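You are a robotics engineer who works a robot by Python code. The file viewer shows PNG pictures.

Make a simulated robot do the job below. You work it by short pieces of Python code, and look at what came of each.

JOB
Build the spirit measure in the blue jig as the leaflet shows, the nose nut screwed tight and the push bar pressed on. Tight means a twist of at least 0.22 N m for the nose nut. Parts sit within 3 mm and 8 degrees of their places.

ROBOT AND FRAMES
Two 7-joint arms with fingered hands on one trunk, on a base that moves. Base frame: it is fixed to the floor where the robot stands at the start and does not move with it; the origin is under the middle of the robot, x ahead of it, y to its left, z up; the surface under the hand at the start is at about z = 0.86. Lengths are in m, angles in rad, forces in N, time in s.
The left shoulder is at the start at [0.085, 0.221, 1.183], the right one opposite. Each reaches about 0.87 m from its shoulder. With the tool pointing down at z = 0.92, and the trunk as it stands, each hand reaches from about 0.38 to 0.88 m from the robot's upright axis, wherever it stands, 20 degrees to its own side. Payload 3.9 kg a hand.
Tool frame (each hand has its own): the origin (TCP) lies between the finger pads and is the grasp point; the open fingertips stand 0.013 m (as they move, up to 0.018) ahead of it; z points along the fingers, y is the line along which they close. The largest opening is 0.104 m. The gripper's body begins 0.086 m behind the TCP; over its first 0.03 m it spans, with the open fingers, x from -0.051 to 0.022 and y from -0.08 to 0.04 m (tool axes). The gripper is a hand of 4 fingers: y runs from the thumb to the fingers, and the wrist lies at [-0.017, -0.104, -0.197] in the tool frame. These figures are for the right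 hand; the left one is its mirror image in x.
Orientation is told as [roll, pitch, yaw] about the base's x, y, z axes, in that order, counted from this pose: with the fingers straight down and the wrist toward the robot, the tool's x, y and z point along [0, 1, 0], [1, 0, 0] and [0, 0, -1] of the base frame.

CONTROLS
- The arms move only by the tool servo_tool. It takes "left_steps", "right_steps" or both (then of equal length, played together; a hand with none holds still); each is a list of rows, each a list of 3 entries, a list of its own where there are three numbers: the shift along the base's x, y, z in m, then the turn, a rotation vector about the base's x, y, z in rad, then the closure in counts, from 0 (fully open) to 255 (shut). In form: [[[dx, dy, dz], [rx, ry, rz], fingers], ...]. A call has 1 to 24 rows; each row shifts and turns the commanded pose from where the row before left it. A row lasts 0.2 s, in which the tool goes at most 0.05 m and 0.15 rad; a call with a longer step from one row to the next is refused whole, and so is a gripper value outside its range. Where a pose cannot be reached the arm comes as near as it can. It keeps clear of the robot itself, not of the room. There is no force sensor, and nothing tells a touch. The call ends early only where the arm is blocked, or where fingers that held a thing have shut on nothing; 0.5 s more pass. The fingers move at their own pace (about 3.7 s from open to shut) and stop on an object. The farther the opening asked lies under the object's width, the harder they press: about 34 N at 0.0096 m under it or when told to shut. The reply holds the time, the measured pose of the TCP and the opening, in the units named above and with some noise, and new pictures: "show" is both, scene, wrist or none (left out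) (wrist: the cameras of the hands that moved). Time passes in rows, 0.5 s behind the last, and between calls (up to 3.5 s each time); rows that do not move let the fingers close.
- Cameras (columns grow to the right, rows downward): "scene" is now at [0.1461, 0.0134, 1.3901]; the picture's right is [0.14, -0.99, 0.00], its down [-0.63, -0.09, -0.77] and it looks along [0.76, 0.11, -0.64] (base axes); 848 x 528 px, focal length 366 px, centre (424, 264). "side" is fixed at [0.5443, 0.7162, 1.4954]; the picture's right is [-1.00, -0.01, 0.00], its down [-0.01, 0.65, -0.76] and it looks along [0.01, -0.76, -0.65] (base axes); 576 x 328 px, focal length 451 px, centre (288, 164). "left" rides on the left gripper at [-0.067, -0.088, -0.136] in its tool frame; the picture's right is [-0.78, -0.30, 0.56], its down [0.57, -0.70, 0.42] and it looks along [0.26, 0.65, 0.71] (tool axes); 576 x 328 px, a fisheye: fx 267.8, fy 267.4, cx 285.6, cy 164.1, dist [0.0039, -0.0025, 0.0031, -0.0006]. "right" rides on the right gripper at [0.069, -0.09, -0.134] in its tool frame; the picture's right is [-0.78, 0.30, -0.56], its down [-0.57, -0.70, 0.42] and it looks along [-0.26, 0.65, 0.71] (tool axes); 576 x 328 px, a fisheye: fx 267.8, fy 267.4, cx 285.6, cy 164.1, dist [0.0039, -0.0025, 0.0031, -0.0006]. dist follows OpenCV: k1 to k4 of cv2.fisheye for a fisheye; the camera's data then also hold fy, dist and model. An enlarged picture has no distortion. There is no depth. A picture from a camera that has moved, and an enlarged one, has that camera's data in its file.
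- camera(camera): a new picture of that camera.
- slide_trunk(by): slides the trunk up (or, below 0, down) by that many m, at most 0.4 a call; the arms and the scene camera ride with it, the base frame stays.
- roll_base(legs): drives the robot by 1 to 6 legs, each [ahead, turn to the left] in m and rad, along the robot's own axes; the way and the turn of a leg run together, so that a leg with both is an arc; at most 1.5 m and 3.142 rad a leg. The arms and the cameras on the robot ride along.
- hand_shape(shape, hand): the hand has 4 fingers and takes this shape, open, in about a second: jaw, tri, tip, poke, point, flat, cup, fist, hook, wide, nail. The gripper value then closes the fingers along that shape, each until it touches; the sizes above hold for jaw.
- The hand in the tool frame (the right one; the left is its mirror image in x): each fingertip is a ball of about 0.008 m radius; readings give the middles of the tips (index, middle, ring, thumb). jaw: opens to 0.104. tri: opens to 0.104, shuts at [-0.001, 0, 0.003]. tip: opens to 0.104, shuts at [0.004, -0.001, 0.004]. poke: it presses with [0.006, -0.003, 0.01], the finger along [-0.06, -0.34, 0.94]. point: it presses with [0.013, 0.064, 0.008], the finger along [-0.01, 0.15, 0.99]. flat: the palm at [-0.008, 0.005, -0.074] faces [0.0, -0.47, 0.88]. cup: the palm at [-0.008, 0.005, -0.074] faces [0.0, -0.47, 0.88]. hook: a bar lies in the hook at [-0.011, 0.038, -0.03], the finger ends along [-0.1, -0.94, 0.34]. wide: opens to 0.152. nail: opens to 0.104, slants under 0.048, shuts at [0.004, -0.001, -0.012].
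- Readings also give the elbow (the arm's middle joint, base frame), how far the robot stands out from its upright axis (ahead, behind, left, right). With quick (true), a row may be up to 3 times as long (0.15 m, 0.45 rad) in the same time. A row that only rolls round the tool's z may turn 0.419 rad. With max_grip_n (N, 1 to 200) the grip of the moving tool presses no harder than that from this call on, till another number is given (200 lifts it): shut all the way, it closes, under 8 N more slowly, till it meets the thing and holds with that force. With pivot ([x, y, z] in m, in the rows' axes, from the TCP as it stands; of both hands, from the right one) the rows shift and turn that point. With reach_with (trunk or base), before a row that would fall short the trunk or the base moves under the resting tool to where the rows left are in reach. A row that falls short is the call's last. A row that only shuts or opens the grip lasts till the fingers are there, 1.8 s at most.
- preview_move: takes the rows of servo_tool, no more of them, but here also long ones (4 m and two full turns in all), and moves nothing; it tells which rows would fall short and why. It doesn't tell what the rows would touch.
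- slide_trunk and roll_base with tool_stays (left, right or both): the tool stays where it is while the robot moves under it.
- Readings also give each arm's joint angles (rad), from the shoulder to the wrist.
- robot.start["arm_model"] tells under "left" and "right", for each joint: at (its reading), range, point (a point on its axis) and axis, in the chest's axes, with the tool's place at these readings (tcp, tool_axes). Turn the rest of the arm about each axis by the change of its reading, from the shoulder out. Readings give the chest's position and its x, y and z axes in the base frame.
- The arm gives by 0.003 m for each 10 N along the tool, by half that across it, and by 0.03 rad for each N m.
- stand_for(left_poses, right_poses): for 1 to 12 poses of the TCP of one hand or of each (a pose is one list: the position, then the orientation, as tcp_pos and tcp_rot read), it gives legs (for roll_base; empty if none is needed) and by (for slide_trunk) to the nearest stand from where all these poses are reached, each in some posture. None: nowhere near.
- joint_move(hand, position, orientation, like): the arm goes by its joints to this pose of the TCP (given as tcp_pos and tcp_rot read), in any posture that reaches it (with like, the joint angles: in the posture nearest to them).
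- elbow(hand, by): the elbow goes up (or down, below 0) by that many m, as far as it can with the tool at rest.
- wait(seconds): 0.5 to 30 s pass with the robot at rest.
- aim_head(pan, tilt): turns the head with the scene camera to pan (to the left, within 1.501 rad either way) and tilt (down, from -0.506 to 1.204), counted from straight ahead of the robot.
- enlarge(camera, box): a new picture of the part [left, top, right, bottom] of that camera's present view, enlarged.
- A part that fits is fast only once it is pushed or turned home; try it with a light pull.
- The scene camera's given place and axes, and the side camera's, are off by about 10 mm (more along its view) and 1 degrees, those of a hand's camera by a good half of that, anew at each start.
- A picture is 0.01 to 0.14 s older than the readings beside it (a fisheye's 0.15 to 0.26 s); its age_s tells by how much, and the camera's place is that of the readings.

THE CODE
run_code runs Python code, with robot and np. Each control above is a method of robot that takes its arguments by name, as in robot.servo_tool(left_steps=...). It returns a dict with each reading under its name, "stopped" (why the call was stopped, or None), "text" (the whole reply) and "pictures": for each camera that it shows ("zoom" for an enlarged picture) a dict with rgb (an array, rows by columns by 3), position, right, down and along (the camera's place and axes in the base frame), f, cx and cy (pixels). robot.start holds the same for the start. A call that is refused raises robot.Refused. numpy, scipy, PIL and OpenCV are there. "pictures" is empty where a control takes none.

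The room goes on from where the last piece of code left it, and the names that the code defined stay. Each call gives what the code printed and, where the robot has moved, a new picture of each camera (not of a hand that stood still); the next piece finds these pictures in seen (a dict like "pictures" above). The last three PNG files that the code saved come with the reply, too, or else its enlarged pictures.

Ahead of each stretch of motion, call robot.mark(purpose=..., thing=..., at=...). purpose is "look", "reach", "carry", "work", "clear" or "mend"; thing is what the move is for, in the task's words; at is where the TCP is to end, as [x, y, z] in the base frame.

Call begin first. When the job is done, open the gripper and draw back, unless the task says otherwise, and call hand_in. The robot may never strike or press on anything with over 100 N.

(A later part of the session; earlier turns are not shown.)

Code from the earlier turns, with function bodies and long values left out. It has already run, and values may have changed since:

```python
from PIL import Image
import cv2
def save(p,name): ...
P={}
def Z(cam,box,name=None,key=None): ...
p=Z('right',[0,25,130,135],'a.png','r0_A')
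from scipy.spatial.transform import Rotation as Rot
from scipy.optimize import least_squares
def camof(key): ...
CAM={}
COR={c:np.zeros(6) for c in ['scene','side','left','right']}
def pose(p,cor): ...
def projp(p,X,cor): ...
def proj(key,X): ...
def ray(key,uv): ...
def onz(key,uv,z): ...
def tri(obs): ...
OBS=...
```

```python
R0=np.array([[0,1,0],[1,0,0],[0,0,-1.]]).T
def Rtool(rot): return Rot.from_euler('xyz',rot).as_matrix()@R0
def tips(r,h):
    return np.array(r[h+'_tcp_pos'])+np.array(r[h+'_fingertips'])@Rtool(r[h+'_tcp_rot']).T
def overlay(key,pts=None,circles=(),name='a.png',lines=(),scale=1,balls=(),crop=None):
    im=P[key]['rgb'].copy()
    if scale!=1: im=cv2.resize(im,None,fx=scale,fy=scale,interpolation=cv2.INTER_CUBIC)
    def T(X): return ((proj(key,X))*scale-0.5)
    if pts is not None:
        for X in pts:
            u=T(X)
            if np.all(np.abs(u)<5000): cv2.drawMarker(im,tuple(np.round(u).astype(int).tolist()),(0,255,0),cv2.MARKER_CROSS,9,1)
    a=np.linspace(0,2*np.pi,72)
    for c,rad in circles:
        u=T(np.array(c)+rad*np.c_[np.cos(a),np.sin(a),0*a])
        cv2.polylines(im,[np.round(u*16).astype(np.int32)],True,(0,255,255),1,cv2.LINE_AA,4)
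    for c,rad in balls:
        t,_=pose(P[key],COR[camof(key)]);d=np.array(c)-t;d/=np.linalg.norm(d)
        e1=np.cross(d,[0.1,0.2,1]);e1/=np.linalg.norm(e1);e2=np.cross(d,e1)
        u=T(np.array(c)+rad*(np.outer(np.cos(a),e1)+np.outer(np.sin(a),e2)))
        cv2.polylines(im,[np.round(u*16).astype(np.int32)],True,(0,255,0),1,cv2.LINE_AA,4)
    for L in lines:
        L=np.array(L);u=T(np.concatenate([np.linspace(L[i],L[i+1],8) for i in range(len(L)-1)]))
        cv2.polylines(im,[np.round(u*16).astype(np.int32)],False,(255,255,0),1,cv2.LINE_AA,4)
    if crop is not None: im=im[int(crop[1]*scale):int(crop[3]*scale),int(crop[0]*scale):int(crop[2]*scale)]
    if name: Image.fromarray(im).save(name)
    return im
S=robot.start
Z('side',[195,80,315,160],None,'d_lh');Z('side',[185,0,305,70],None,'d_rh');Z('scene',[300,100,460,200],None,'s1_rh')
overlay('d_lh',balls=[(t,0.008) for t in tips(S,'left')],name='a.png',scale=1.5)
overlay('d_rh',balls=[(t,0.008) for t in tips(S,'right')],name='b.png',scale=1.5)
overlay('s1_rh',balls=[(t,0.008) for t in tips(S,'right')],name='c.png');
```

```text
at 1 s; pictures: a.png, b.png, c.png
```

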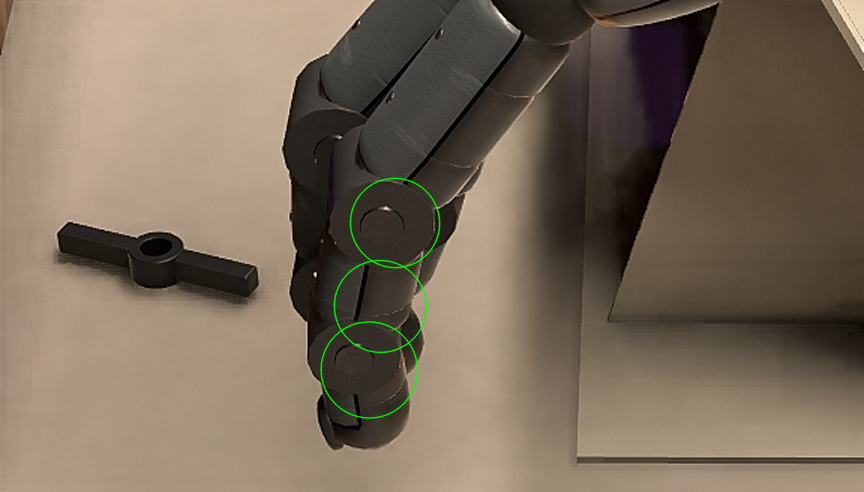

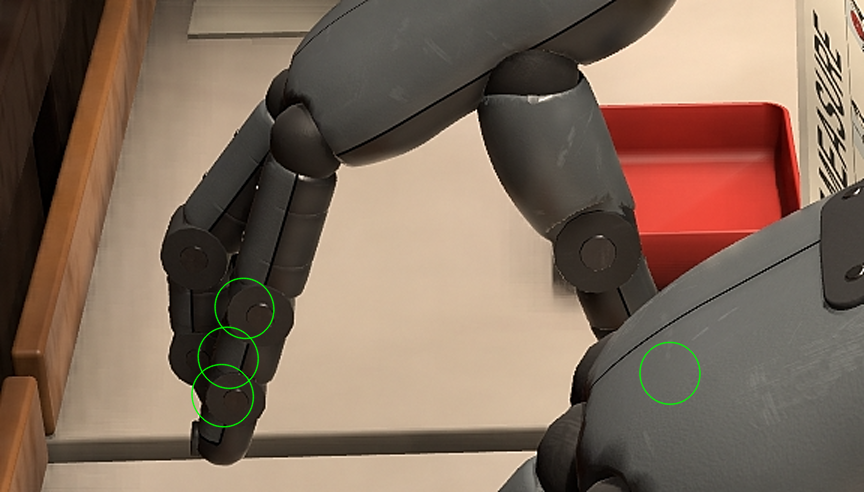

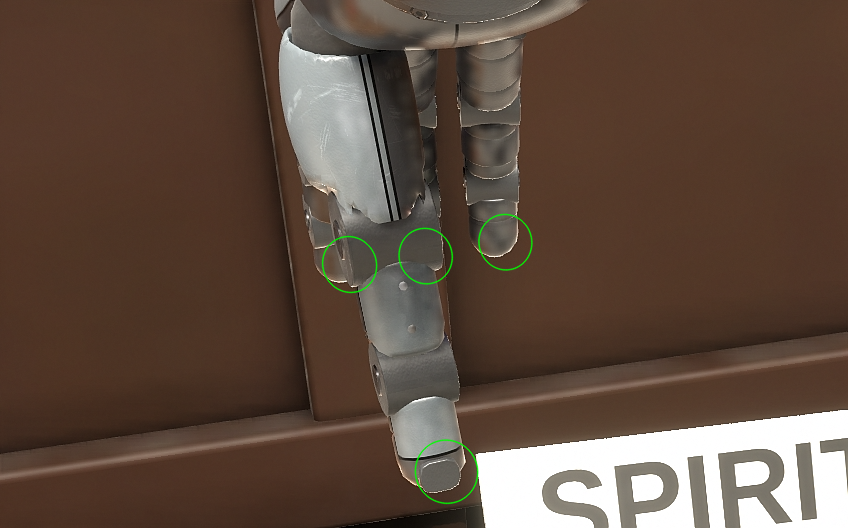

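```python
OBS['rod']['s0_A']=(321,38);OBS['nut']['s0_A']=(553,187);OBS['peg1']['s0_A']=(238,386);OBS['peg2']['s0_A']=(466,403)
OBS['white']['s0_A']=(642.5,442);OBS['peg3']['s0_A']=(698,420);OBS['white']['s0_B']=(215,363);OBS['peg3']['s0_B']=(297,329)
OBS['peg4']['s0_B']=(644,355);OBS['glass']['s0_B']=(511,251);OBS['spring']['s0_B']=(539,161)
OBS['bar']={'d_bar':(271,149),'l0_bar':(280,505)}
KNOWN=[(tips(S,'left')[2],'d_lh',(245.3,271.3),0.0012),(tips(S,'right')[0],'d_rh',(150.3,292),0.0012),(tips(S,'right')[2],'s1_rh',(494.5,233.5),0.0012),(tips(S,'right')[3],'s1_rh',(431,462),0.002)]
def BA(verbose=True):
    names=list(OBS);cams=list(COR)
    x0=np.concatenate([COR[c] for c in cams]+[tri(OBS[n]) for n in names])
    sig={'scene':[.007,.007,.012,.012,.012,.012],'side':[.007,.007,.012,.012,.012,.012],'left':[.004,.004,.006,.007,.007,.007],'right':[.004,.004,.006,.007,.007,.007]}
    def res(x):
        C={c:x[6*i:6*i+6] for i,c in enumerate(cams)};r=[C[c]/sig[c] for c in cams]
        for j,n in enumerate(names):
            X=x[24+3*j:27+3*j]
            for k,uv in OBS[n].items():
                p=P[k];dep=np.linalg.norm(X-p['position']) if p.get('model') else (X-p['position'])@p['along']
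                r.append((projp(p,X,C[camof(k)])-uv)*dep/p['f']/(0.0004 if camof(k) in('scene','side') else 0.0007))
        for X,k,uv,s in KNOWN:
            p=P[k];dep=np.linalg.norm(X-p['position']) if p.get('model') else (X-p['position'])@p['along']
            r.append((projp(p,X,C[camof(k)])-uv)*dep/p['f']/s)
        return np.concatenate(r)
    o=least_squares(res,x0,x_scale=0.01,loss='soft_l1',f_scale=2)
    cov=np.linalg.inv(o.jac.T@o.jac);sd=np.sqrt(np.diag(cov))
    for i,c in enumerate(cams):
        COR[c]=o.x[6*i:6*i+6]
        if verbose: print(c,COR[c],sd[6*i:6*i+6])
    XX={n:o.x[24+3*j:27+3*j] for j,n in enumerate(names)}
    if verbose:
        for j,n in enumerate(names): print(n,XX[n],sd[24+3*j:27+3*j],{k:np.round(proj(k,XX[n])-uv,1).tolist() for k,uv in OBS[n].items()})
        for X,k,uv,s in KNOWN: print(k,np.round(proj(k,X)-uv,1))
    return XX
XX=BA()
```

```text
scene [ 0.0077  0.0064  0.0052  0.0087 -0.0073 -0.0032] [0.0015 0.0029 0.0007 0.0045 0.0026 0.0014]
side [ 0.0008 -0.0018 -0.0081  0.0083  0.0005 -0.0004] [0.0024 0.0021 0.0021 0.003  0.0036 0.0039]
left [ 0.0017 -0.0034  0.0045  0.01    0.005  -0.0118] [0.0023 0.0025 0.0023 0.0054 0.0055 0.0025]
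right [ 0.0116  0.0002 -0.0043 -0.0036 -0.0081 -0.0016] [0.0015 0.0021 0.0023 0.0048 0.0054 0.0039]
rod [0.6921 0.2839 0.9882] [0.0014 0.001  0.0011] {'s1_A': [-0.3, -0.4], 'd_A': [0.6, -0.3], 'r0_A': [0.7, 0.1], 'l0_A': [-1.0, 0.0], 's0_A': [-0.1, 0.6]}
nut [0.7057 0.2128 0.9206] [0.0016 0.001  0.0012] {'s1_A': [-0.1, -0.4], 's1_B': [-0.1, -0.4], 'd_A': [0.6, 0.4], 'd_B': [0.1, 0.5], 'r0_B': [-0.3, 0.1], 'l0_A': [-0.1, -0.2], 's0_A': [0.9, -0.2]}
peg1 [0.6134 0.3013 0.896 ] [0.0015 0.001  0.0013] {'s1_A': [-0.1, 0.4], 'd_A': [-0.2, 0.3], 'r0_A': [-0.4, 0.1], 'l0_A': [0.7, -0.5], 's0_A': [0.1, -0.4]}
peg2 [0.6162 0.2212 0.8963] [0.0014 0.0009 0.0013] {'s1_A': [-0.1, 0.4], 's1_B': [-0.1, 0.4], 'd_A': [-0.6, 0.0], 'r0_B': [-0.9, 0.0], 'l0_A': [0.6, -0.8], 's0_A': [0.1, -0.2]}
white [0.6113 0.159  0.8912] [0.0014 0.0008 0.0014] {'s1_A': [0.2, 0.0], 's1_B': [0.2, 0.0], 'd_B': [-0.5, -0.1], 'r0_B': [-0.6, 0.7], 'l0_A': [-0.1, 0.3], 's0_A': [-0.1, 0.3], 's0_B': [0.1, -0.9]}
peg3 [0.6193 0.1412 0.8966] [0.0014 0.0008 0.0013] {'s1_A': [-0.4, 0.2], 's1_B': [-0.4, 1.2], 'd_B': [-0.5, -0.4], 'r0_B': [-0.1, -0.4], 'l0_A': [0.3, -0.3], 's0_A': [0.5, -0.3], 's0_B': [0.1, 0.0]}
peg4 [0.6222 0.0613 0.8964] [0.0015 0.0009 0.0015] {'s1_B': [-0.0, 0.7], 'd_B': [-0.8, -1.2], 'r0_B': [-0.0, -0.4], 'l0_A': [-0.1, 0.1], 's0_B': [-0.8, 1.2]}
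glass [0.6268 0.0924 0.9207] [0.0014 0.0008 0.0013] {'s1_B': [0.5, -0.7], 'd_B': [0.5, -0.2], 'r0_B': [1.4, -0.1], 'l0_A': [-0.3, 1.6], 's0_B': [-0.8, -0.0]}
spring [0.6832 0.0949 0.8978] [0.0016 0.0009 0.0014] {'s1_B': [-0.1, -0.6], 'd_B': [0.2, 0.3], 'r0_B': [0.5, 0.0], 'l0_A': [0.2, 0.7], 's0_B': [0.1, -0.2]}
jig [0.3638 0.0444 0.9116] [0.001  0.0006 0.0021] {'s1_jig': [0.5, 0.5], 's0_jig': [-0.8, 0.2], 'd0_jig': [-0.5, -0.4]}
bolt1 [0.36   0.1063 0.8695] [0.0011 0.0007 0.0022] {'s1_jig': [0.5, -0.3], 's0_jig': [-0.2, -0.2], 'd0_jig': [0.3, 0.2]}
post1 [0.3993 0.0602 0.9242] [0.0011 0.0006 0.0019] {'s1_jig': [0.2, -0.4], 's0_jig': [0.3, -0.4], 'd0_jig': [0.5, 0.4]}
post2 [0.4008 0.0326 0.9244] [0.0011 0.0006 0.002 ] {'s1_jig': [-0.2, -0.6], 's0_jig': [0.1, 0.4], 'd0_jig': [0.1, 0.1]}
bar [ 0.741  -0.1854  0.8753] [0.0024 0.0039 0.0034] {'d_bar': [0.2, 0.2], 'l0_bar': [-0.1, -0.3]}
d_lh [ 0.1 -0.6]
d_rh [-0.8 -0.5]
s1_rh [0.9 0.5]
s1_rh [-0.4 -2. ]
at 1 s; pictures: none, as the robot has not moved
```

```python
def circfit(obs,c0,r0,fixxy=False,fixz=False,fixr=False):
    def res(x):
        r=[]
        for k,uvs in obs.items():
            for uv in uvs:
                X=onz(k,uv,x[2]);r.append((np.hypot(*(X[:2]-x[:2]))-x[3])/0.0003)
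        r+=list((x[:2]-np.array(c0[:2]))/(1e-5 if fixxy else 0.05));r.append((x[2]-c0[2])/(1e-5 if fixz else 0.05));r.append((x[3]-r0)/(1e-5 if fixr else 0.05))
        return r
    o=least_squares(res,[*c0,r0],x_scale=0.01);return o.x
def zat(key,uv,xy):
    t,d=ray(key,uv);s=((np.array(xy[:2])-t[:2])@d[:2])/(d[:2]@d[:2]);return (t+s*d)
print('rim',circfit({'s1_A':[(167,238),(352,187),(230,267),(290,157),(310,241),(200,185)],'d_A':[(141,163),(273,152),(207,209),(207,105)],'s0_A':[(279,184),(420,168),(345,217),(355,135)]},[.692,.284,.93],.025))
print('cupbottom',circfit({'s1_A':[(250,317),(320,301),(375,255),(210,305)],'d_A':[(210,241),(260,219)],'s0_A':[(350,261),(400,249),(305,249)]},[.692,.284,.91],.025))
print('rodfoot',zat('s1_A',(271,229),XX['rod']),zat('d_A',(209,171),XX['rod']))
print('stand',circfit({'s1_A':[(315,374),(360,361),(393,330),(285,366)],'d_A':[(225,275),(257,261),(190,264)],'s0_A':[(370,316),(335,305),(410,300)]},[.692,.284,.87],.017))
print('red1',circfit({'s0_A':[(183,411),(304,393),(232,445),(255,362)],'d_A':[(364,262),(468,256),(416,214),(416,304)]},[.613,.301,.888],.02))
print('red2',circfit({'s1_A':[(418,472),(568,435),(470,509),(520,403)],'s0_A':[(409,427),(528,413),(462,462),(475,379)],'d_A':[(376,98),(473,95),(424,59),(424,135)]},[.616,.221,.888],.02))
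print('red2b',circfit({'s1_A':[(470,516),(520,503)],'s0_A':[(462,469)],'d_A':[(424,140)]},[.6162,.2212,.885],.02,fixxy=True))
print('red2hole',circfit({'s1_A':[(471,458),(512,450),(488,468)],'s0_A':[(452,421),(485,418),(468,431)],'d_A':[(411,96),(437,95),(424,106)]},[.616,.221,.888],.005))
print('white',circfit({'s1_B':[(249,358),(337,340),(285,379),(303,320)],'s0_B':[(163,368),(268,360),(212,402),(218,327)],'d_B':[(335,257),(403,256),(369,232),(369,281)]},XX['white'],.012))
print('whiteb',circfit({'s1_B':[(300,415),(335,402),(272,405)],'s0_B':[(216,448),(180,438),(256,437)],'d_B':[(370,310),(345,302),(395,301)]},[.611,.159,.875],.012))
print('whitehole',circfit({'s1_B':[(277,354),(310,348),(291,363),(296,340)],'s0_B':[(196,367),(235,365),(215,380),(216,352)],'d_B':[(356,258),(382,258),(369,249),(369,268)]},XX['white'],.004))
print('glass',circfit({'s1_B':[(434,217),(576,196),(490,255),(520,159)],'s0_B':[(421,255),(600,250),(511,313),(511,190)],'d_B':[(281,72),(389,71),(335,35),(335,109)]},XX['glass'],.02))
print('glassin',circfit({'s1_B':[(445,216),(564,197),(492,246),(518,167)],'s0_B':[(437,255),(585,250),(511,301),(511,201)],'d_B':[(290,72),(380,71),(335,42),(335,101)]},XX['glass'],.02))
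print('glassb',circfit({'s1_B':[(530,359),(607,303),(585,340)],'s0_B':[(513,454),(427,395),(600,392)],'d_B':[(340,194),(289,157),(393,155)]},[.627,.092,.875],.02))
print('spring',circfit({'s1_B':[(497,139),(543,134),(521,123),(519,151)],'s0_B':[(511,162),(567,162),(539,144),(539,180)],'d_B':[(174,119),(209,119),(191,107),(191,131)]},XX['spring'],.007))
print('springb',circfit({'s1_B':[(533,201)],'s0_B':[(540,247)],'d_B':[(198,171),(214,160),(181,160)]},[.6832,.0949,.875],.007,fixxy=True))
print('nutrim',circfit({'s1_A':[(492,254),(638,222),(545,287),(590,192),(600,270)],'s0_A':[(503,258),(622,250),(560,290)],'d_A':[(161,80),(268,70),(225,37)]},[.7057,.2128,.89],.022))
print('nutb',circfit({'s1_A':[(560,321),(610,309),(645,280),(520,310)],'s0_A':[(560,319),(520,308),(605,309)]},[.7057,.2128,.875],.022,fixxy=True))
print('nutshoulder',circfit({'s1_A':[(513,216),(588,202),(545,233)],'s0_A':[(529,226),(588,222),(558,241)],'d_A':[(238,54),(211,74)]},[.7057,.2128,.9],.011,fixxy=True))
print('nutpin',circfit({'s1_A':[(511,174),(552,167),(529,183)],'s0_A':[(537,192),(570,190)],'d_A':[(191,32),(220,31)]},[.7057,.2128,.92],.006,fixxy=True))
print('jigtop',circfit({'s1_jig':[(289,278),(496,235),(370,355),(410,157)],'s0_jig':[(341,243),(504,243),(422,162),(422,324)],'d0_jig':[(242,104),(346,104),(294,70),(294,138)]},XX['jig'],.024))
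print('jighole',circfit({'s1_jig':[(344,268),(444,249),(385,307),(403,210)],'s0_jig':[(383,244),(462,244),(422,205),(422,284)],'d0_jig':[(269,106),(319,106),(294,90),(294,122)]},XX['jig'],.012))
print('jigcham',circfit({'s1_jig':[(333,265),(452,243),(383,312),(403,197)],'s0_jig':[(375,241),(469,241),(422,194),(422,288)],'d0_jig':[(264,103),(324,103),(294,84)]},XX['jig'],.012))
for n,o in {'tabL':{'s1_A':(277,148),'d_A':(94,193),'s0_A':(371,127)},'tabR':{'s1_A':(330,139),'d_A':(100,160),'s0_A':(410,129)},'boardFR':{'s1_B':(799,27),'d_B':(69,11)},'plateFR':{'s1_jig':(603,72),'s0_jig':(603,142),'d0_jig':(140,106)},'plateFL':{'s1_jig':(194,175),'s0_jig':(279,118),'d0_jig':(173,260)},'plateNL':{'s0_jig':(226,447),'d0_jig':(397,253)}}.items(): print(n,tri(o))
for uv in [(184,126),(176,137),(367,169),(360,181)]: print(onz('d_bar',uv,0.874))
```

```text
rim [0.6918 0.2841 0.9292 0.0247]
cupbottom [0.692  0.2835 0.9092 0.025 ]
rodfoot [0.6918 0.2844 0.9215] [0.6926 0.2841 0.9198]
stand [0.6918 0.284  0.8758 0.017 ]
red1 [0.6133 0.3008 0.8882 0.0203]
red2 [0.6162 0.2213 0.8885 0.0202]
red2b [0.6162 0.2212 0.8879 0.0224]
red2hole [0.6162 0.2214 0.8889 0.0056]
white [0.6112 0.159  0.891  0.012 ]
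whiteb [0.6114 0.1589 0.8755 0.0121]
whitehole [0.6113 0.1592 0.89   0.0046]
glass [0.6271 0.0924 0.9206 0.0202]
glassin [0.6271 0.0924 0.9207 0.0166]
glassb [0.6274 0.0925 0.8754 0.0202]
spring [0.6831 0.0949 0.8975 0.0068]
springb [0.6832 0.0949 0.8751 0.0064]
nutrim [0.7058 0.213  0.89   0.0221]
nutb [0.7057 0.2128 0.875  0.0221]
nutshoulder [0.7057 0.2128 0.9037 0.011 ]
nutpin [0.7057 0.2128 0.9196 0.0061]
jigtop [0.364  0.0443 0.9114 0.0218]
jighole [0.3637 0.0443 0.91   0.0105]
jigcham [0.3639 0.0444 0.9117 0.0125]
tabL [0.7351 0.2934 0.9179]
tabR [0.736  0.2781 0.918 ]
boardFR [0.7478 0.0064 0.8737]
plateFR [ 0.4209 -0.0019  0.8686]
plateFL [0.4153 0.0968 0.8685]
plateNL [0.3218 0.0911 0.869 ]
[ 0.7799 -0.2039  0.874 ]
[ 0.7819 -0.1958  0.874 ]
[ 0.7006 -0.1737  0.874 ]
[ 0.7024 -0.1653  0.874 ]
at 1 s; pictures: none, as the robot has not moved
```

```python
print('leaflet top-left',tri({'0_scene':(528,236),'1_scene':(391,184)}), 'bl',onz('1_scene',(418,396),0.863),'br',onz('1_scene',(671,343),0.863))
print('side foot',onz('0_side',(279,154),0.863),onz('0_side',(365,154),0.863))
bl=onz('1_scene',(418,396),0.863)
for k,uv in [('0_scene',(528,236)),('1_scene',(391,184)),('1_scene',(683,152))]:
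    t,d=ray(k,uv);print([ (t+d*(x-t[0])/d[0]).round(3).tolist() for x in (0.48,0.5,0.52,0.55)])
print('upstand foot',onz('d_bar',(35,328),0.862),onz('d_bar',(110,0),0.862),onz('d_A',(0,140),0.862))
def pv(h,pos,yaw,extra=[]):
    cur=np.array(S[h+'_tcp_pos'])
    rows=[[list(np.array(pos)-cur),[0,0,float(np.radians(yaw))],0]]+extra
    try: r=robot.preview_move(**{h+'_steps':rows});return r
    except Exception as e: return {'text':str(e)}
r=pv('left',[0.692,0.284,0.93],-72);print(r)
for yaw in (0,-30,-45,-60,-75,-90,-120,-150):
    print(yaw,pv('left',[0.364,0.044,0.935],yaw)['text'])
```

```text
leaflet top-left [ 0.5433 -0.0698  1.1188] bl [ 0.3832 -0.0697  0.863 ] br [ 0.3845 -0.4917  0.863 ]
side foot [ 0.5706 -0.0705  0.863 ] [ 0.3764 -0.0724  0.863 ]
[[0.48, -0.057, 1.159], [0.5, -0.061, 1.145], [0.52, -0.064, 1.132], [0.55, -0.07, 1.112]]
[[0.48, -0.064, 1.161], [0.5, -0.066, 1.148], [0.52, -0.068, 1.136], [0.55, -0.072, 1.117]]
[[0.48, -0.426, 1.158], [0.5, -0.449, 1.145], [0.52, -0.472, 1.133], [0.55, -0.507, 1.114]]
upstand foot [ 0.8188 -0.0839  0.862 ] [ 0.8345 -0.3218  0.862 ] [0.7998 0.2253 0.862 ]
{'stopped': None, 'text': 'every row is in reach\nleft fingertips at the last pose, as now bent (base frame): [[0.698, 0.225, 0.927], [0.72, 0.231, 0.926], [0.743, 0.238, 0.93], [0.673, 0.342, 0.929]]', 'every row is in reach': '', 'left fingertips at the last pose, as now bent (base frame)': [[0.698, 0.225, 0.927], [0.72, 0.231, 0.926], [0.743, 0.238, 0.93], [0.673, 0.342, 0.929]], 'pictures': {}}
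0 left hand would fall short: row 1 (row 1: joint 4, 6 at its end (1 is at the shoulder); short by 0.249 m and 0.0 rad; another posture of the arm reaches the last pose; with reach_with the robot looks for a place from which the rows are in reach)
left fingertips at the last pose, as now bent (base frame): [[0.422, 0.033, 0.932], [0.423, 0.056, 0.931], [0.423, 0.08, 0.935], [0.303, 0.045, 0.934]]
-30 left hand would fall short: row 1 (row 1: joint 4, 6 at its end (1 is at the shoulder); short by 0.238 m and 0.279 rad; another posture of the arm reaches the last pose; with reach_with the robot looks for a place from which the rows are in reach)
left fingertips at the last pose, as now bent (base frame): [[0.408, 0.005, 0.932], [0.421, 0.024, 0.931], [0.433, 0.045, 0.935], [0.311, 0.075, 0.934]]
-45 left hand would fall short: row 1 (row 1: joint 4, 6 at its end (1 is at the shoulder); short by 0.226 m and 0.419 rad; another posture of the arm reaches the last pose; with reach_with the robot looks for a place from which the rows are in reach)
left fingertips at the last pose, as now bent (base frame): [[0.397, -0.006, 0.932], [0.414, 0.01, 0.931], [0.43, 0.027, 0.935], [0.321, 0.087, 0.934]]
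-60 left hand would fall short: row 1 (row 1: joint 1, 4 at its end (1 is at the shoulder); short by 0.166 m and 0.401 rad; another posture of the arm reaches the last pose; with reach_with the robot looks for a place from which the rows are in reach)
left fingertips at the last pose, as now bent (base frame): [[0.382, -0.012, 0.932], [0.403, -0.002, 0.931], [0.424, 0.01, 0.935], [0.333, 0.097, 0.934]]
-75 left hand would fall short: row 1 (row 1: joint 4, 6 at its end (1 is at the shoulder); short by 0.177 m and 0.559 rad; another posture of the arm reaches the last pose; with reach_with the robot looks for a place from which the rows are in reach)
left fingertips at the last pose, as now bent (base frame): [[0.367, -0.015, 0.932], [0.389, -0.01, 0.931], [0.413, -0.004, 0.935], [0.348, 0.103, 0.934]]
-90 every row is in reach
left fingertips at the last pose, as now bent (base frame): [[0.351, -0.014, 0.932], [0.374, -0.015, 0.931], [0.398, -0.015, 0.935], [0.363, 0.105, 0.934]]
-120 every row is in reach
left fingertips at the last pose, as now bent (base frame): [[0.323, 0.0, 0.932], [0.343, -0.013, 0.931], [0.364, -0.025, 0.935], [0.393, 0.097, 0.934]]
-150 every row is in reach
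left fingertips at the last pose, as now bent (base frame): [[0.306, 0.026, 0.932], [0.317, 0.005, 0.931], [0.329, -0.016, 0.935], [0.415, 0.075, 0.934]]
at 1 s; pictures: scene, side
```

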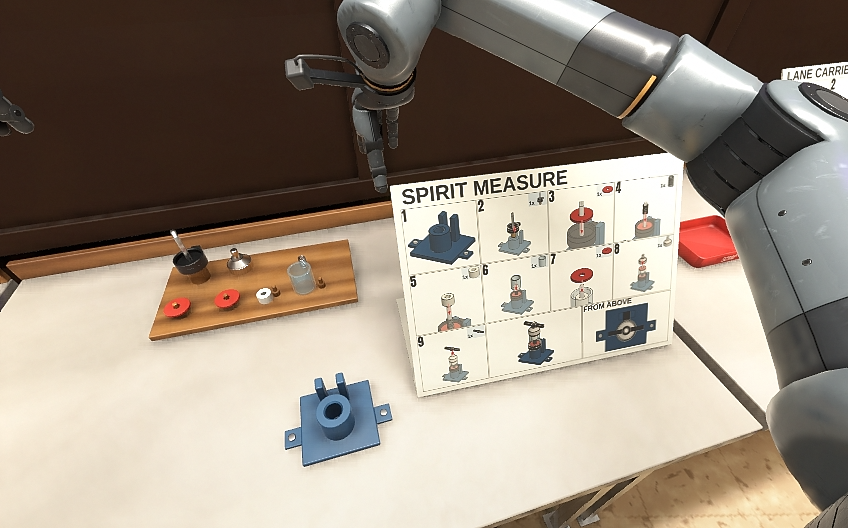

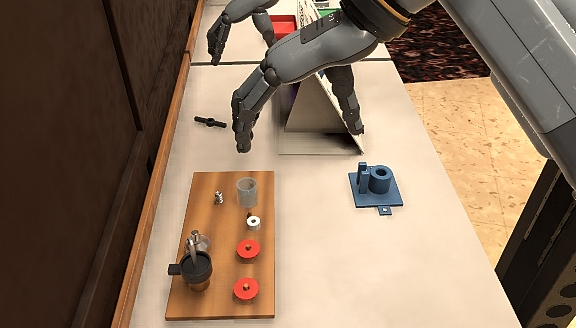

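```python
AM=S['arm_model']
def rotm(a,t):
    K=np.array([[0,-a[2],a[1]],[a[2],0,-a[0]],[-a[1],a[0],0]]);return np.eye(3)+np.sin(t)*K+(1-np.cos(t))*K@K
AMn={h:{k:np.array(v,float) for k,v in AM[h].items()} for h in AM}
for h in AMn: AMn[h]['axis']/=np.linalg.norm(AMn[h]['axis'],axis=1)[:,None]
def FK(h,q,chest=np.array([0,0,1.1765]),full=False):
    m=AMn[h];R=np.eye(3);t=np.zeros(3);pts=[];ax=[]
    for i in range(7):
        pts.append(R@m['point'][i]+t+chest);ax.append(R@m['axis'][i])
        Ri=rotm(m['axis'][i],q[i]-m['at'][i]);ti=m['point'][i]-Ri@m['point'][i]
        t=R@ti+t;R=R@Ri
    p=R@m['tcp']+t+chest;Rt=R@m['tool_axes'].T
    return (p,Rt,np.array(pts),np.array(ax)) if full else (p,Rt)
def IK(h,p,Rt,q0,chest=np.array([0,0,1.1765]),w=0.02):
    rg=AMn[h]['range'];mid=rg.mean(1);half=(rg[:,1]-rg[:,0])/2
    def res(q):
        a,b=FK(h,q,chest)
        return np.r_[(a-p)*10,Rot.from_matrix(b@Rt.T).as_rotvec()*2,w*((q-mid)/half)**4]
    o=least_squares(res,np.clip(q0,rg[:,0]+1e-3,rg[:,1]-1e-3),bounds=(rg[:,0],rg[:,1]),max_nfev=60)
    return o.x,np.linalg.norm(o.fun[:6])
q0=np.array(S['left_joint angles'])
for dz in (0,0.08,-0.08):
  ch=np.array([0,0,1.1765+dz])
  for yaw in (-60,-72,-80,-90):
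    q,e=IK('left',np.array([.692,.284,.93]),Rtool([0,0,np.radians(yaw)]),q0,ch);print('body',dz,yaw,q.round(2),round(e,3),FK('left',q,ch,True)[2][3].round(2))
  for z in (0.94,1.02):
    q=q0
    for yaw in (-180,-150,-120,-90,-72,-60,-45,-30,0,30):
        q,e=IK('left',np.array([.364,.044,z]),Rtool([0,0,np.radians(yaw)]),q,ch);print(dz,z,yaw,q.round(2),round(e,3),FK('left',q,ch,True)[2][3].round(2))
```

```text
body 0 -60 [ 0.99  0.94 -0.72  1.16  1.69 -1.22 -0.8 ] 0.0 [0.3  0.4  1.12]
body 0 -72 [ 1.09  0.88 -0.77  0.96  1.8  -1.35 -1.08] 0.0 [0.32 0.38 1.13]
body 0 -80 [ 1.18  0.81 -0.83  0.79  1.86 -1.44 -1.27] 0.0 [0.34 0.36 1.15]
body 0 -90 [ 1.31  0.59 -0.62  0.37  1.62 -1.64 -1.58] 0.012 [0.37 0.3  1.16]
0 0.94 -180 [ 1.5   0.87 -1.39  2.02  2.26 -1.53 -1.76] 0.0 [0.35 0.35 1.22]
0 0.94 -150 [ 1.22  1.01 -1.14  2.14  2.13 -1.39 -1.31] 0.0 [0.32 0.4  1.17]
0 0.94 -120 [ 0.88  1.09 -0.87  2.32  1.86 -1.25 -0.81] 0.0 [0.27 0.44 1.12]
0 0.94 -90 [ 0.4   0.85 -0.53  2.5   1.31 -1.42 -0.28] 0.001 [0.2  0.42 1.01]
0 0.94 -72 [ 0.05  0.05 -0.44  2.51  0.56 -1.97 -0.41] 0.001 [0.11 0.22 0.89]
0 0.94 -60 [-0.06 -0.16 -0.53  2.51  0.19 -1.98 -0.46] 0.001 [0.08 0.16 0.89]
0 0.94 -45 [-0.18 -0.25 -0.65  2.51 -0.12 -1.89 -0.38] 0.001 [0.05 0.13 0.9 ]
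0 0.94 -30 [-0.2  -0.17 -0.77  2.51 -0.31 -1.8  -0.1 ] 0.001 [0.04 0.15 0.9 ]
0 0.94 0 [-0.23 -0.18 -0.93  2.4  -0.73 -1.78  0.38] 0.0 [0.03 0.15 0.9 ]
0 0.94 30 [-0.21 -0.29 -0.96  2.21 -1.05 -1.9   0.8 ] 0.001 [0.03 0.12 0.91]
0 1.02 -180 [ 1.62  0.93 -1.29  2.02  2.43 -1.63 -1.71] 0.0 [0.34 0.35 1.26]
0 1.02 -150 [ 1.3   1.04 -1.    2.14  2.29 -1.49 -1.23] 0.0 [0.32 0.4  1.2 ]
0 1.02 -120 [ 1.02  1.13 -0.74  2.32  2.06 -1.33 -0.73] 0.0 [0.28 0.44 1.16]
0 1.02 -90 [ 0.57  0.84 -0.38  2.51  1.52 -1.54 -0.15] 0.002 [0.24 0.41 1.03]
0 1.02 -72 [ 0.41  0.29 -0.32  2.51  1.02 -2.01 -0.01] 0.153 [0.22 0.29 0.93]
0 1.02 -60 [ 0.43  0.29 -0.39  2.51  0.87 -2.01  0.15] 0.26 [0.22 0.28 0.93]
0 1.02 -45 [ 0.45  0.31 -0.49  2.51  0.68 -2.01  0.38] 0.363 [0.23 0.29 0.94]
0 1.02 -30 [-0.03 -0.4  -0.78  2.51 -0.48 -2.01 -0.21] 0.125 [0.08 0.09 0.92]
0 1.02 0 [-0.03 -0.4  -0.9   2.41 -0.85 -2.01  0.21] 0.029 [0.08 0.09 0.92]
0 1.02 30 [-0.07 -0.4  -0.97  2.26 -1.15 -2.01  0.65] 0.164 [0.07 0.09 0.92]
body 0.08 -60 [ 0.89  0.81 -0.66  1.05  1.59 -1.17 -0.91] 0.0 [0.3  0.38 1.16]
body 0.08 -72 [ 1.01  0.74 -0.7   0.81  1.7  -1.3  -1.21] 0.0 [0.33 0.36 1.18]
body 0.08 -80 [ 1.13  0.63 -0.7   0.53  1.7  -1.42 -1.45] 0.0 [0.35 0.32 1.2 ]
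body 0.08 -90 [ 1.2   0.54 -0.61  0.36  1.59 -1.51 -1.66] 0.098 [0.36 0.29 1.21]
0.08 0.94 -180 [ 1.37  0.79 -1.48  1.96  2.09 -1.45 -1.8 ] 0.0 [0.35 0.34 1.26]
0.08 0.94 -150 [ 1.12  0.94 -1.26  2.08  1.96 -1.3  -1.38] 0.0 [0.32 0.39 1.21]
0.08 0.94 -120 [ 0.77  1.02 -1.    2.25  1.67 -1.17 -0.89] 0.0 [0.26 0.43 1.16]
0.08 0.94 -90 [ 0.28  0.84 -0.68  2.4   1.13 -1.28 -0.42] 0.0 [0.17 0.42 1.07]
0.08 0.94 -72 [-0.01  0.46 -0.56  2.45  0.68 -1.52 -0.33] 0.0 [0.09 0.34 0.99]
0.08 0.94 -60 [-0.17  0.2  -0.57  2.45  0.36 -1.61 -0.35] 0.0 [0.04 0.26 0.97]
0.08 0.94 -45 [-0.28  0.06 -0.65  2.45  0.05 -1.57 -0.24] 0.0 [0.01 0.22 0.97]
0.08 0.94 -30 [-0.34  0.04 -0.75  2.43 -0.21 -1.5  -0.01] 0.0 [-0.01  0.21  0.98]
0.08 0.94 0 [-0.35  0.01 -0.9   2.33 -0.64 -1.53  0.55] 0.0 [-0.01  0.2   0.98]
0.08 0.94 30 [-0.32 -0.13 -0.95  2.14 -0.95 -1.71  1.  ] 0.0 [-0.    0.16  0.98]
0.08 1.02 -180 [ 1.5   0.87 -1.39  2.02  2.26 -1.53 -1.76] 0.0 [0.35 0.35 1.3 ]
0.08 1.02 -150 [ 1.22  1.01 -1.14  2.14  2.13 -1.39 -1.31] 0.0 [0.32 0.4  1.25]
0.08 1.02 -120 [ 0.88  1.09 -0.87  2.32  1.86 -1.25 -0.81] 0.0 [0.27 0.44 1.2 ]
0.08 1.02 -90 [ 0.4   0.85 -0.53  2.5   1.31 -1.42 -0.28] 0.001 [0.2  0.42 1.09]
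0.08 1.02 -72 [ 0.05  0.05 -0.44  2.51  0.56 -1.97 -0.41] 0.001 [0.11 0.22 0.97]
0.08 1.02 -60 [-0.06 -0.16 -0.53  2.51  0.19 -1.98 -0.46] 0.001 [0.08 0.16 0.97]
0.08 1.02 -45 [-0.18 -0.25 -0.65  2.51 -0.12 -1.89 -0.38] 0.001 [0.05 0.13 0.98]
0.08 1.02 -30 [-0.2  -0.17 -0.77  2.51 -0.31 -1.8  -0.1 ] 0.001 [0.04 0.15 0.98]
0.08 1.02 0 [-0.23 -0.18 -0.93  2.4  -0.73 -1.78  0.38] 0.0 [0.03 0.15 0.98]
0.08 1.02 30 [-0.21 -0.29 -0.96  2.21 -1.05 -1.9   0.8 ] 0.001 [0.03 0.12 0.99]
body -0.08 -60 [ 1.13  1.03 -0.78  1.19  1.79 -1.29 -0.73] 0.0 [0.31 0.41 1.09]
body -0.08 -72 [ 1.23  0.96 -0.84  0.99  1.9  -1.42 -1.01] 0.0 [0.32 0.39 1.1 ]
body -0.08 -80 [ 1.31  0.89 -0.9   0.83  1.96 -1.51 -1.19] 0.0 [0.34 0.37 1.11]
body -0.08 -90 [ 1.42  0.72 -0.89  0.48  1.91 -1.68 -1.47] 0.001 [0.36 0.32 1.12]
-0.08 0.94 -180 [ 1.62  0.93 -1.29  2.02  2.43 -1.63 -1.71] 0.0 [0.34 0.35 1.18]
-0.08 0.94 -150 [ 1.3   1.04 -1.    2.14  2.29 -1.49 -1.23] 0.0 [0.32 0.4  1.12]
-0.08 0.94 -120 [ 1.02  1.13 -0.74  2.32  2.06 -1.33 -0.73] 0.0 [0.28 0.44 1.08]
-0.08 0.94 -90 [ 0.57  0.84 -0.38  2.51  1.52 -1.54 -0.15] 0.002 [0.24 0.41 0.95]
-0.08 0.94 -72 [ 0.41  0.29 -0.32  2.51  1.02 -2.01 -0.01] 0.153 [0.22 0.29 0.85]
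-0.08 0.94 -60 [ 0.43  0.29 -0.39  2.51  0.87 -2.01  0.15] 0.26 [0.22 0.28 0.85]
-0.08 0.94 -45 [ 0.45  0.31 -0.49  2.51  0.68 -2.01  0.38] 0.363 [0.23 0.29 0.86]
-0.08 0.94 -30 [-0.03 -0.4  -0.78  2.51 -0.48 -2.01 -0.21] 0.125 [0.08 0.09 0.84]
-0.08 0.94 0 [-0.03 -0.4  -0.9   2.41 -0.85 -2.01  0.21] 0.029 [0.08 0.09 0.84]
-0.08 0.94 30 [-0.07 -0.4  -0.97  2.26 -1.15 -2.01  0.65] 0.164 [0.07 0.09 0.84]
-0.08 1.02 -180 [ 1.73  0.96 -1.2   1.95  2.59 -1.75 -1.67] 0.0 [0.33 0.35 1.21]
-0.08 1.02 -150 [ 1.4   1.04 -0.86  2.07  2.44 -1.61 -1.14] 0.0 [0.32 0.39 1.15]
-0.08 1.02 -120 [ 1.15  1.12 -0.61  2.25  2.23 -1.44 -0.65] 0.0 [0.29 0.43 1.11]
-0.08 1.02 -90 [ 0.97  1.19 -0.45  2.46  1.94 -1.31 -0.1 ] 0.0 [0.26 0.45 1.09]
-0.08 1.02 -72 [ 0.69  0.43 -0.2   2.51  1.35 -2.01  0.25] 0.083 [0.29 0.31 0.92]
-0.08 1.02 -60 [ 0.74  0.48 -0.26  2.51  1.28 -2.01  0.44] 0.199 [0.3  0.32 0.93]
-0.08 1.02 -45 [ 0.82  0.56 -0.35  2.51  1.21 -2.01  0.71] 0.316 [0.31 0.33 0.96]
-0.08 1.02 -30 [ 0.95  0.68 -0.48  2.51  1.2  -2.01  1.03] 0.391 [0.32 0.35 1.  ]
-0.08 1.02 0 [ 1.38  0.88 -0.83  2.51  1.37 -2.01  1.77] 0.382 [0.34 0.36 1.13]
-0.08 1.02 30 [ 1.75  0.93 -1.12  2.51  1.64 -2.01  2.43] 0.145 [0.33 0.34 1.22]
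at 1 s; pictures: none, as the robot has not moved
```

```python
LAST={'r':S}
CMD={h:[np.array(S[h+'_tcp_pos']),Rtool(S[h+'_tcp_rot']),0] for h in ('left','right')}
LOG=[]
def Ryaw(y): return Rtool([0,0,np.radians(y)])
def rep(r,h='left'):
    LAST['r']=r;LOG.append({k:v for k,v in r.items() if k!='pictures'})
    print('t',r['time'],'stopped',r['stopped'],'| pos',r[h+'_tcp_pos'],'rot',r[h+'_tcp_rot'],'w',r[h+'_grip_width'],'| cmd',CMD[h][0].round(4),Rot.from_matrix(CMD[h][1]@R0.T).as_euler('xyz').round(3),CMD[h][2])
    print('  tips',np.array(r[h+'_fingertips']).tolist(),'q',np.array(r[h+'_joint angles']).tolist(),'chest',np.array(r['chest position']).tolist())
def plan(h,wps,R1=None,g=None,v=0.04,w=0.12,rnd=0.02,nmin=2,rspan=(0,1),gspan=(0,1)):
    p0,Rs,g0=CMD[h];pts=[p0]+[np.array(x,float) for x in wps]
    R1=Rs if R1 is None else R1;g=g0 if g is None else g
    path=[pts[0]]
    for i in range(1,len(pts)-1):
        a,b,c=pts[i-1],pts[i],pts[i+1];la=np.linalg.norm(a-b);lc=np.linalg.norm(c-b)
        A=b+(a-b)/la*min(rnd,la/2);C=b+(c-b)/lc*min(rnd,lc/2)
        for t in np.linspace(0,1,9): path.append((1-t)**2*A+2*t*(1-t)*b+t*t*C)
    path.append(pts[-1]);path=np.array(path)
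    s=np.r_[0,np.cumsum(np.linalg.norm(np.diff(path,axis=0),axis=1)+1e-9)]
    rv=Rot.from_matrix(R1@Rs.T).as_rotvec()
    for n in range(nmin,200):
        t=(np.arange(n)+.5)/n;vel=np.minimum(1,np.minimum(t,1-t)/0.25+0.1);u=np.r_[0,np.cumsum(vel)]/vel.sum()
        Pp=np.c_[[np.interp(u*s[-1],s,path[:,k]) for k in range(3)]].T
        ur=np.clip((u-rspan[0])/(rspan[1]-rspan[0]),0,1)
        if np.linalg.norm(np.diff(Pp,axis=0),axis=1).max()<=v and np.diff(ur).max()*np.linalg.norm(rv)<=w: break
    ug=np.clip((u-gspan[0])/(gspan[1]-gspan[0]),0,1)
    rows=[[(Pp[i+1]-Pp[i]).tolist(),(rv*(ur[i+1]-ur[i])).tolist(),int(round(g0+(g-g0)*ug[i+1]))] for i in range(n)]
    return rows,[pts[-1],R1,g]
def run(h,rows,end=None,**kw):
    if end is None:
        p,Rr,g=CMD[h]
        for a,b,c in rows: p=p+a;Rr=Rot.from_rotvec(b).as_matrix()@Rr;g=c
        end=[p,Rr,g]
    for i in range(0,len(rows),24):
        r=robot.servo_tool(**{h+'_steps':rows[i:i+24]},**kw)
        if r['stopped']: print(r['text']);break
    CMD[h]=end if not r['stopped'] else [np.array(r[h+'_tcp_pos']),Rtool(r[h+'_tcp_rot']),end[2]]
    rep(r,h);return r
def move(h,wps,R1=None,g=None,kw={},check=True,**k):
    rows,end=plan(h,wps,R1,g,**k)
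    if check:
        t=robot.preview_move(**{h+'_steps':rows[:24]})['text']
        if not t.startswith('every row'): raise RuntimeError(t)
    return run(h,rows,end,**kw)
def zoomat(cam,X,wpx,key,name=None):
    p=robot.camera(camera=cam)['pictures'][cam];u=projp(p,np.array(X,float),COR[cam]);H,W=p['rgb'].shape[:2]
    hp=wpx*H/W if cam in('scene','side') else wpx
    l=np.clip(u[0]-wpx/2,0,W-wpx);t=np.clip(u[1]-hp/2,0,H-hp)
    CAM[key]=cam
    return Z(cam,[l,t,l+wpx,t+hp],name,key)
BODY=np.array([0.692,0.284]);JIG=np.array([0.3638,0.0444])
robot.mark(purpose='reach',thing='spirit measure body',at=[0.692,0.284,0.929])
r=robot.hand_shape(shape='tri',hand='left');rep(r)
r=move('left',[[0.692,0.284,1.05],[0.692,0.284,0.975]],Ryaw(-82),85,rnd=0.04,rspan=(0,0.85),gspan=(0,0.6),w=0.14)
```

```text
t 2.1 stopped None | pos [0.532, 0.3151, 1.213] rot [0.0, 0.0, 0.001] w 0.104 | cmd [0.5321 0.3151 1.213 ] [0.    0.    0.001] 0
  tips [[-0.0118, 0.0592, 0.0027], [0.0108, 0.0602, 0.0047], [0.0301, -0.0077, -0.0481], [-0.0001, -0.0597, 0.0004]] q [0.791, 1.415, -0.099, 2.068, 1.393, -1.691, 0.724] chest [-0.0005, 0.0001, 1.1765]
t 5.7 stopped None | pos [0.6908, 0.2842, 0.9741] rot [0.002, 0.002, -1.434] w 0.071 | cmd [0.692 0.284 0.975] [ 0.     0.    -1.431] 85
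  tips [[-0.0111, 0.0419, 0.003], [0.0105, 0.043, 0.0045], [0.0291, -0.0085, -0.0545], [0.0, -0.0423, 0.0034]] q [1.141, 0.728, -0.468, 0.812, 1.562, -1.639, -1.232] chest [-0.0004, 0.0001, 1.1765]
at 6 s; pictures: scene, left, side
```

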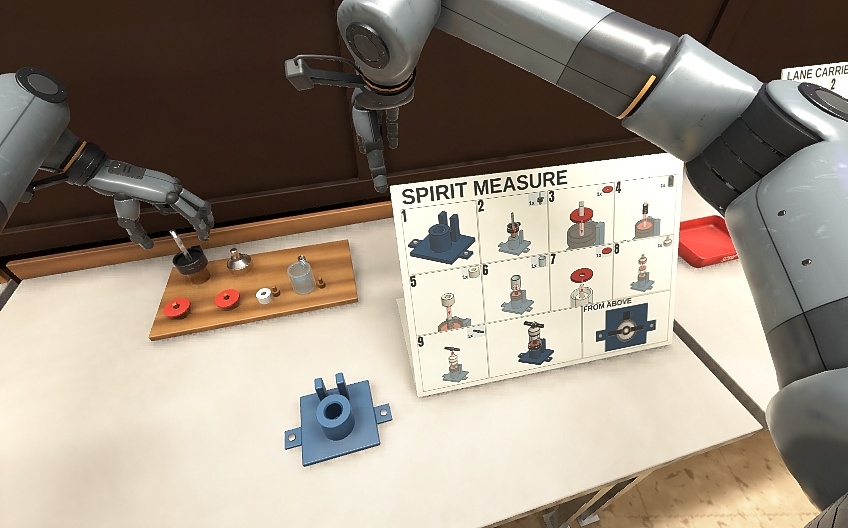

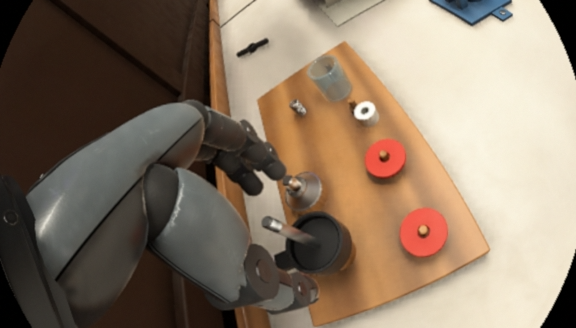

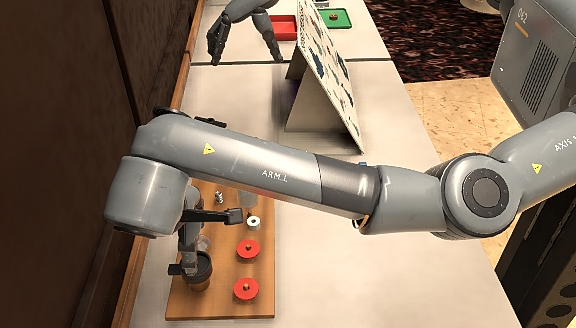

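```python
r=LAST['r'];r2=r
zoomat('left',[0.692,0.284,0.96],150,'l2_A');zoomat('scene',[0.692,0.284,0.96],141,'s2_A')
Z('left',[280,45,460,265],None,'l2_B')
C0=[([.692,.284,.9292],.025),([.692,.284,.9882],.003),([.7058,.213,.89],.022),([.6133,.3008,.8884],.0202),([.6162,.2213,.8884],.0202),([.6112,.159,.891],.012),([.6271,.0924,.9206],.0202),([.6831,.0949,.8975],.0068)]
B=[(t,0.007) for t in tips(r,'left')]
overlay('l2_A',circles=C0,balls=B,name='a.png',scale=1.5);overlay('s2_A',circles=C0,balls=B,name='b.png');overlay('l2_B',circles=C0,name='c.png',scale=1.5);
```

```text
at 6 s; pictures: a.png, b.png, c.png
```

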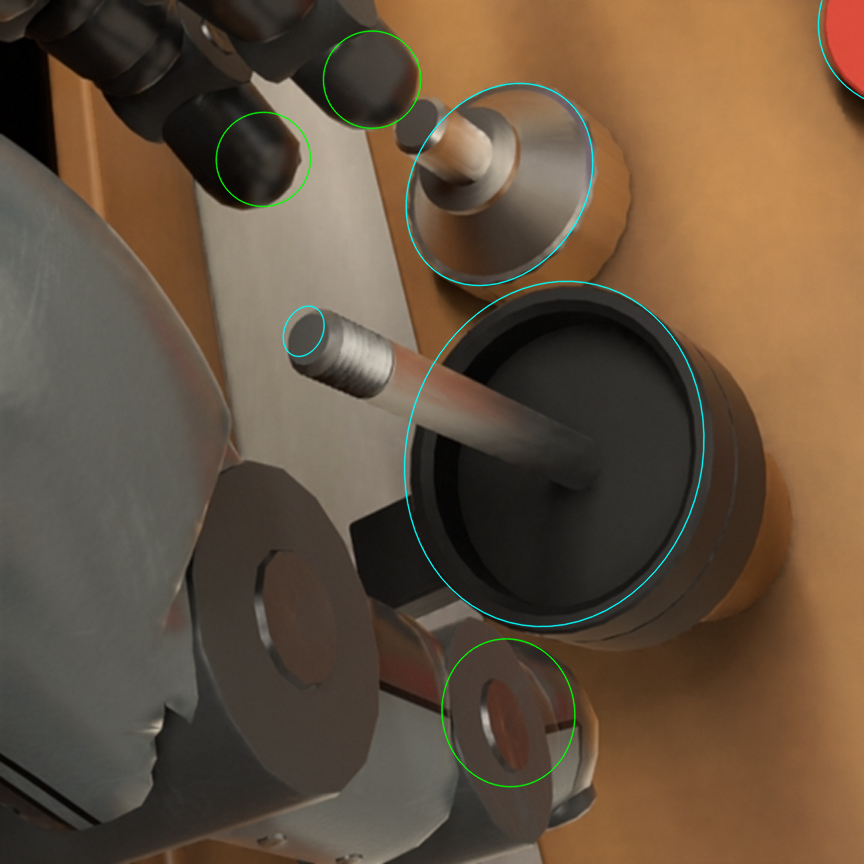

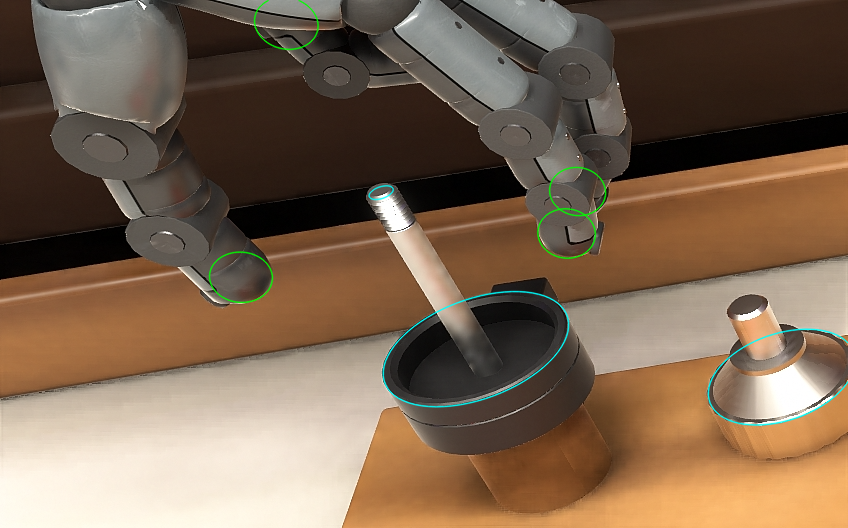

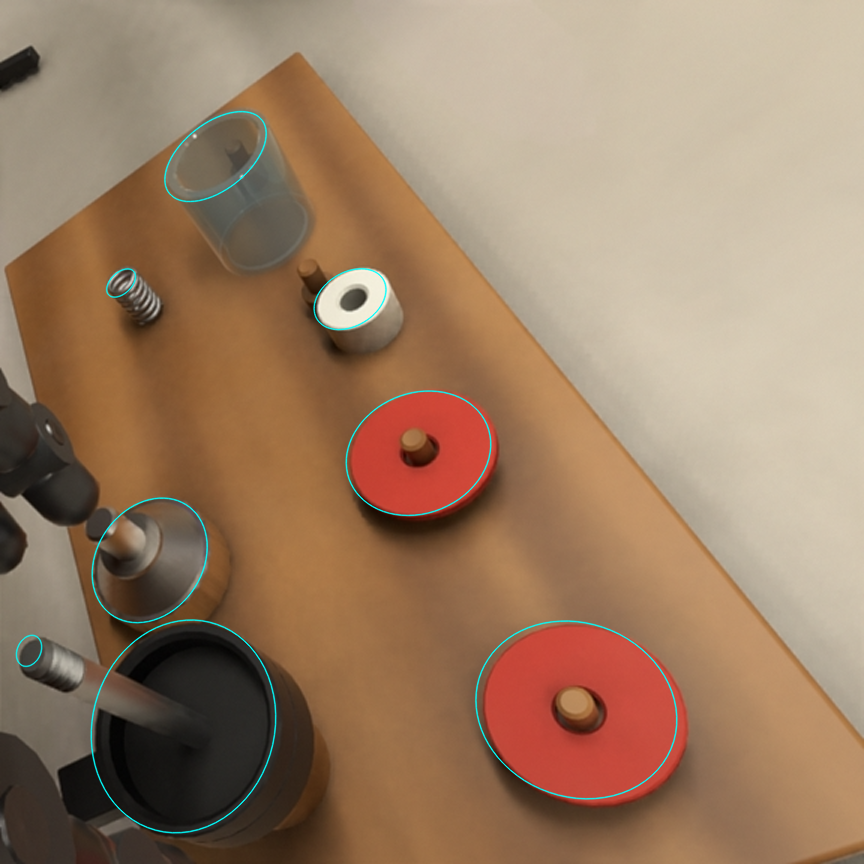

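```python
def add(key,d,s=1):
    for n,uv in d.items(): OBS.setdefault(n,{})[key]=(uv[0]/s,uv[1]/s)
add('l2_A',{'rod':(307,333),'nut':(416,123)},1.5)
add('l2_B',{'peg1':(574,703),'peg2':(413,439),'white':(352.5,299),'peg3':(307,266),'glass':(216,156),'spring':(122,283)},1.5)
T=tips(r2,'left')
KNOWN+=[(T[0],'s2_A',(567,233),0.001),(T[3],'s2_A',(240,275),0.001),(T[0],'l2_A',(369/1.5,79/1.5),0.001),(T[1],'l2_A',(252/1.5,160/1.5),0.0015)]
zoomat('left',[0.741,-0.185,0.87],96,'l2_bar');zoomat('left',[0.38,0.06,0.88],110,'l2_jig')
XX=BA(False);print(COR);print(XX)
robot.mark(purpose='reach',thing='spirit measure body',at=[0.692,0.284,0.928])
rows,end=plan('left',[[0.6928,0.2840,0.9285]],v=0.015)
rows+=[[[0,0,0],[0,0,0],255]]
r=run('left',rows,max_grip_n=15)
zoomat('left',[0.692,0.284,0.94],150,'l3_A');zoomat('scene',[0.692,0.284,0.95],141,'s3_A')
B=[(t,0.007) for t in tips(r,'left')]
overlay('l3_A',circles=C0,balls=B,name='a.png',scale=1.5);overlay('s3_A',circles=C0,balls=B,name='b.png');
```

```text
{'scene': array([ 0.0075,  0.0062,  0.0056,  0.0078, -0.0076, -0.0036]), 'side': array([ 0.0015, -0.0025, -0.0084,  0.0067, -0.0005, -0.0014]), 'left': array([ 0.0008, -0.0034,  0.0065,  0.0085,  0.0078, -0.0123]), 'right': array([ 0.0112,  0.    , -0.0039, -0.0036, -0.0088, -0.0024])}
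{'rod': array([0.6919, 0.2842, 0.9877]), 'nut': array([0.7057, 0.2132, 0.92  ]), 'peg1': array([0.6133, 0.3017, 0.8955]), 'peg2': array([0.6161, 0.2215, 0.8957]), 'white': array([0.6114, 0.1594, 0.8905]), 'peg3': array([0.6192, 0.1416, 0.896 ]), 'peg4': array([0.6223, 0.0617, 0.8956]), 'glass': array([0.6271, 0.0928, 0.9199]), 'spring': array([0.6834, 0.0953, 0.897 ]), 'jig': array([0.3638, 0.0447, 0.9111]), 'bolt1': array([0.3599, 0.1066, 0.8691]), 'post1': array([0.3994, 0.0605, 0.9237]), 'post2': array([0.401 , 0.0328, 0.9239]), 'bar': array([ 0.7418, -0.186 ,  0.8735])}
t 8.9 stopped None | pos [0.6915, 0.2845, 0.9278] rot [0.002, 0.004, -1.432] w 0.0407 | cmd [0.6928 0.284  0.9285] [ 0.     0.    -1.431] 255
  tips [[-0.0092, 0.0275, 0.0044], [0.0111, 0.0272, 0.0043], [0.0291, -0.0069, -0.0592], [0.0012, -0.0306, 0.0031]] q [1.103, 0.684, -0.476, 0.749, 1.536, -1.581, -1.304] chest [-0.0004, -0.0, 1.1765]
at 9 s; pictures: scene, left, side, a.png, b.png
```

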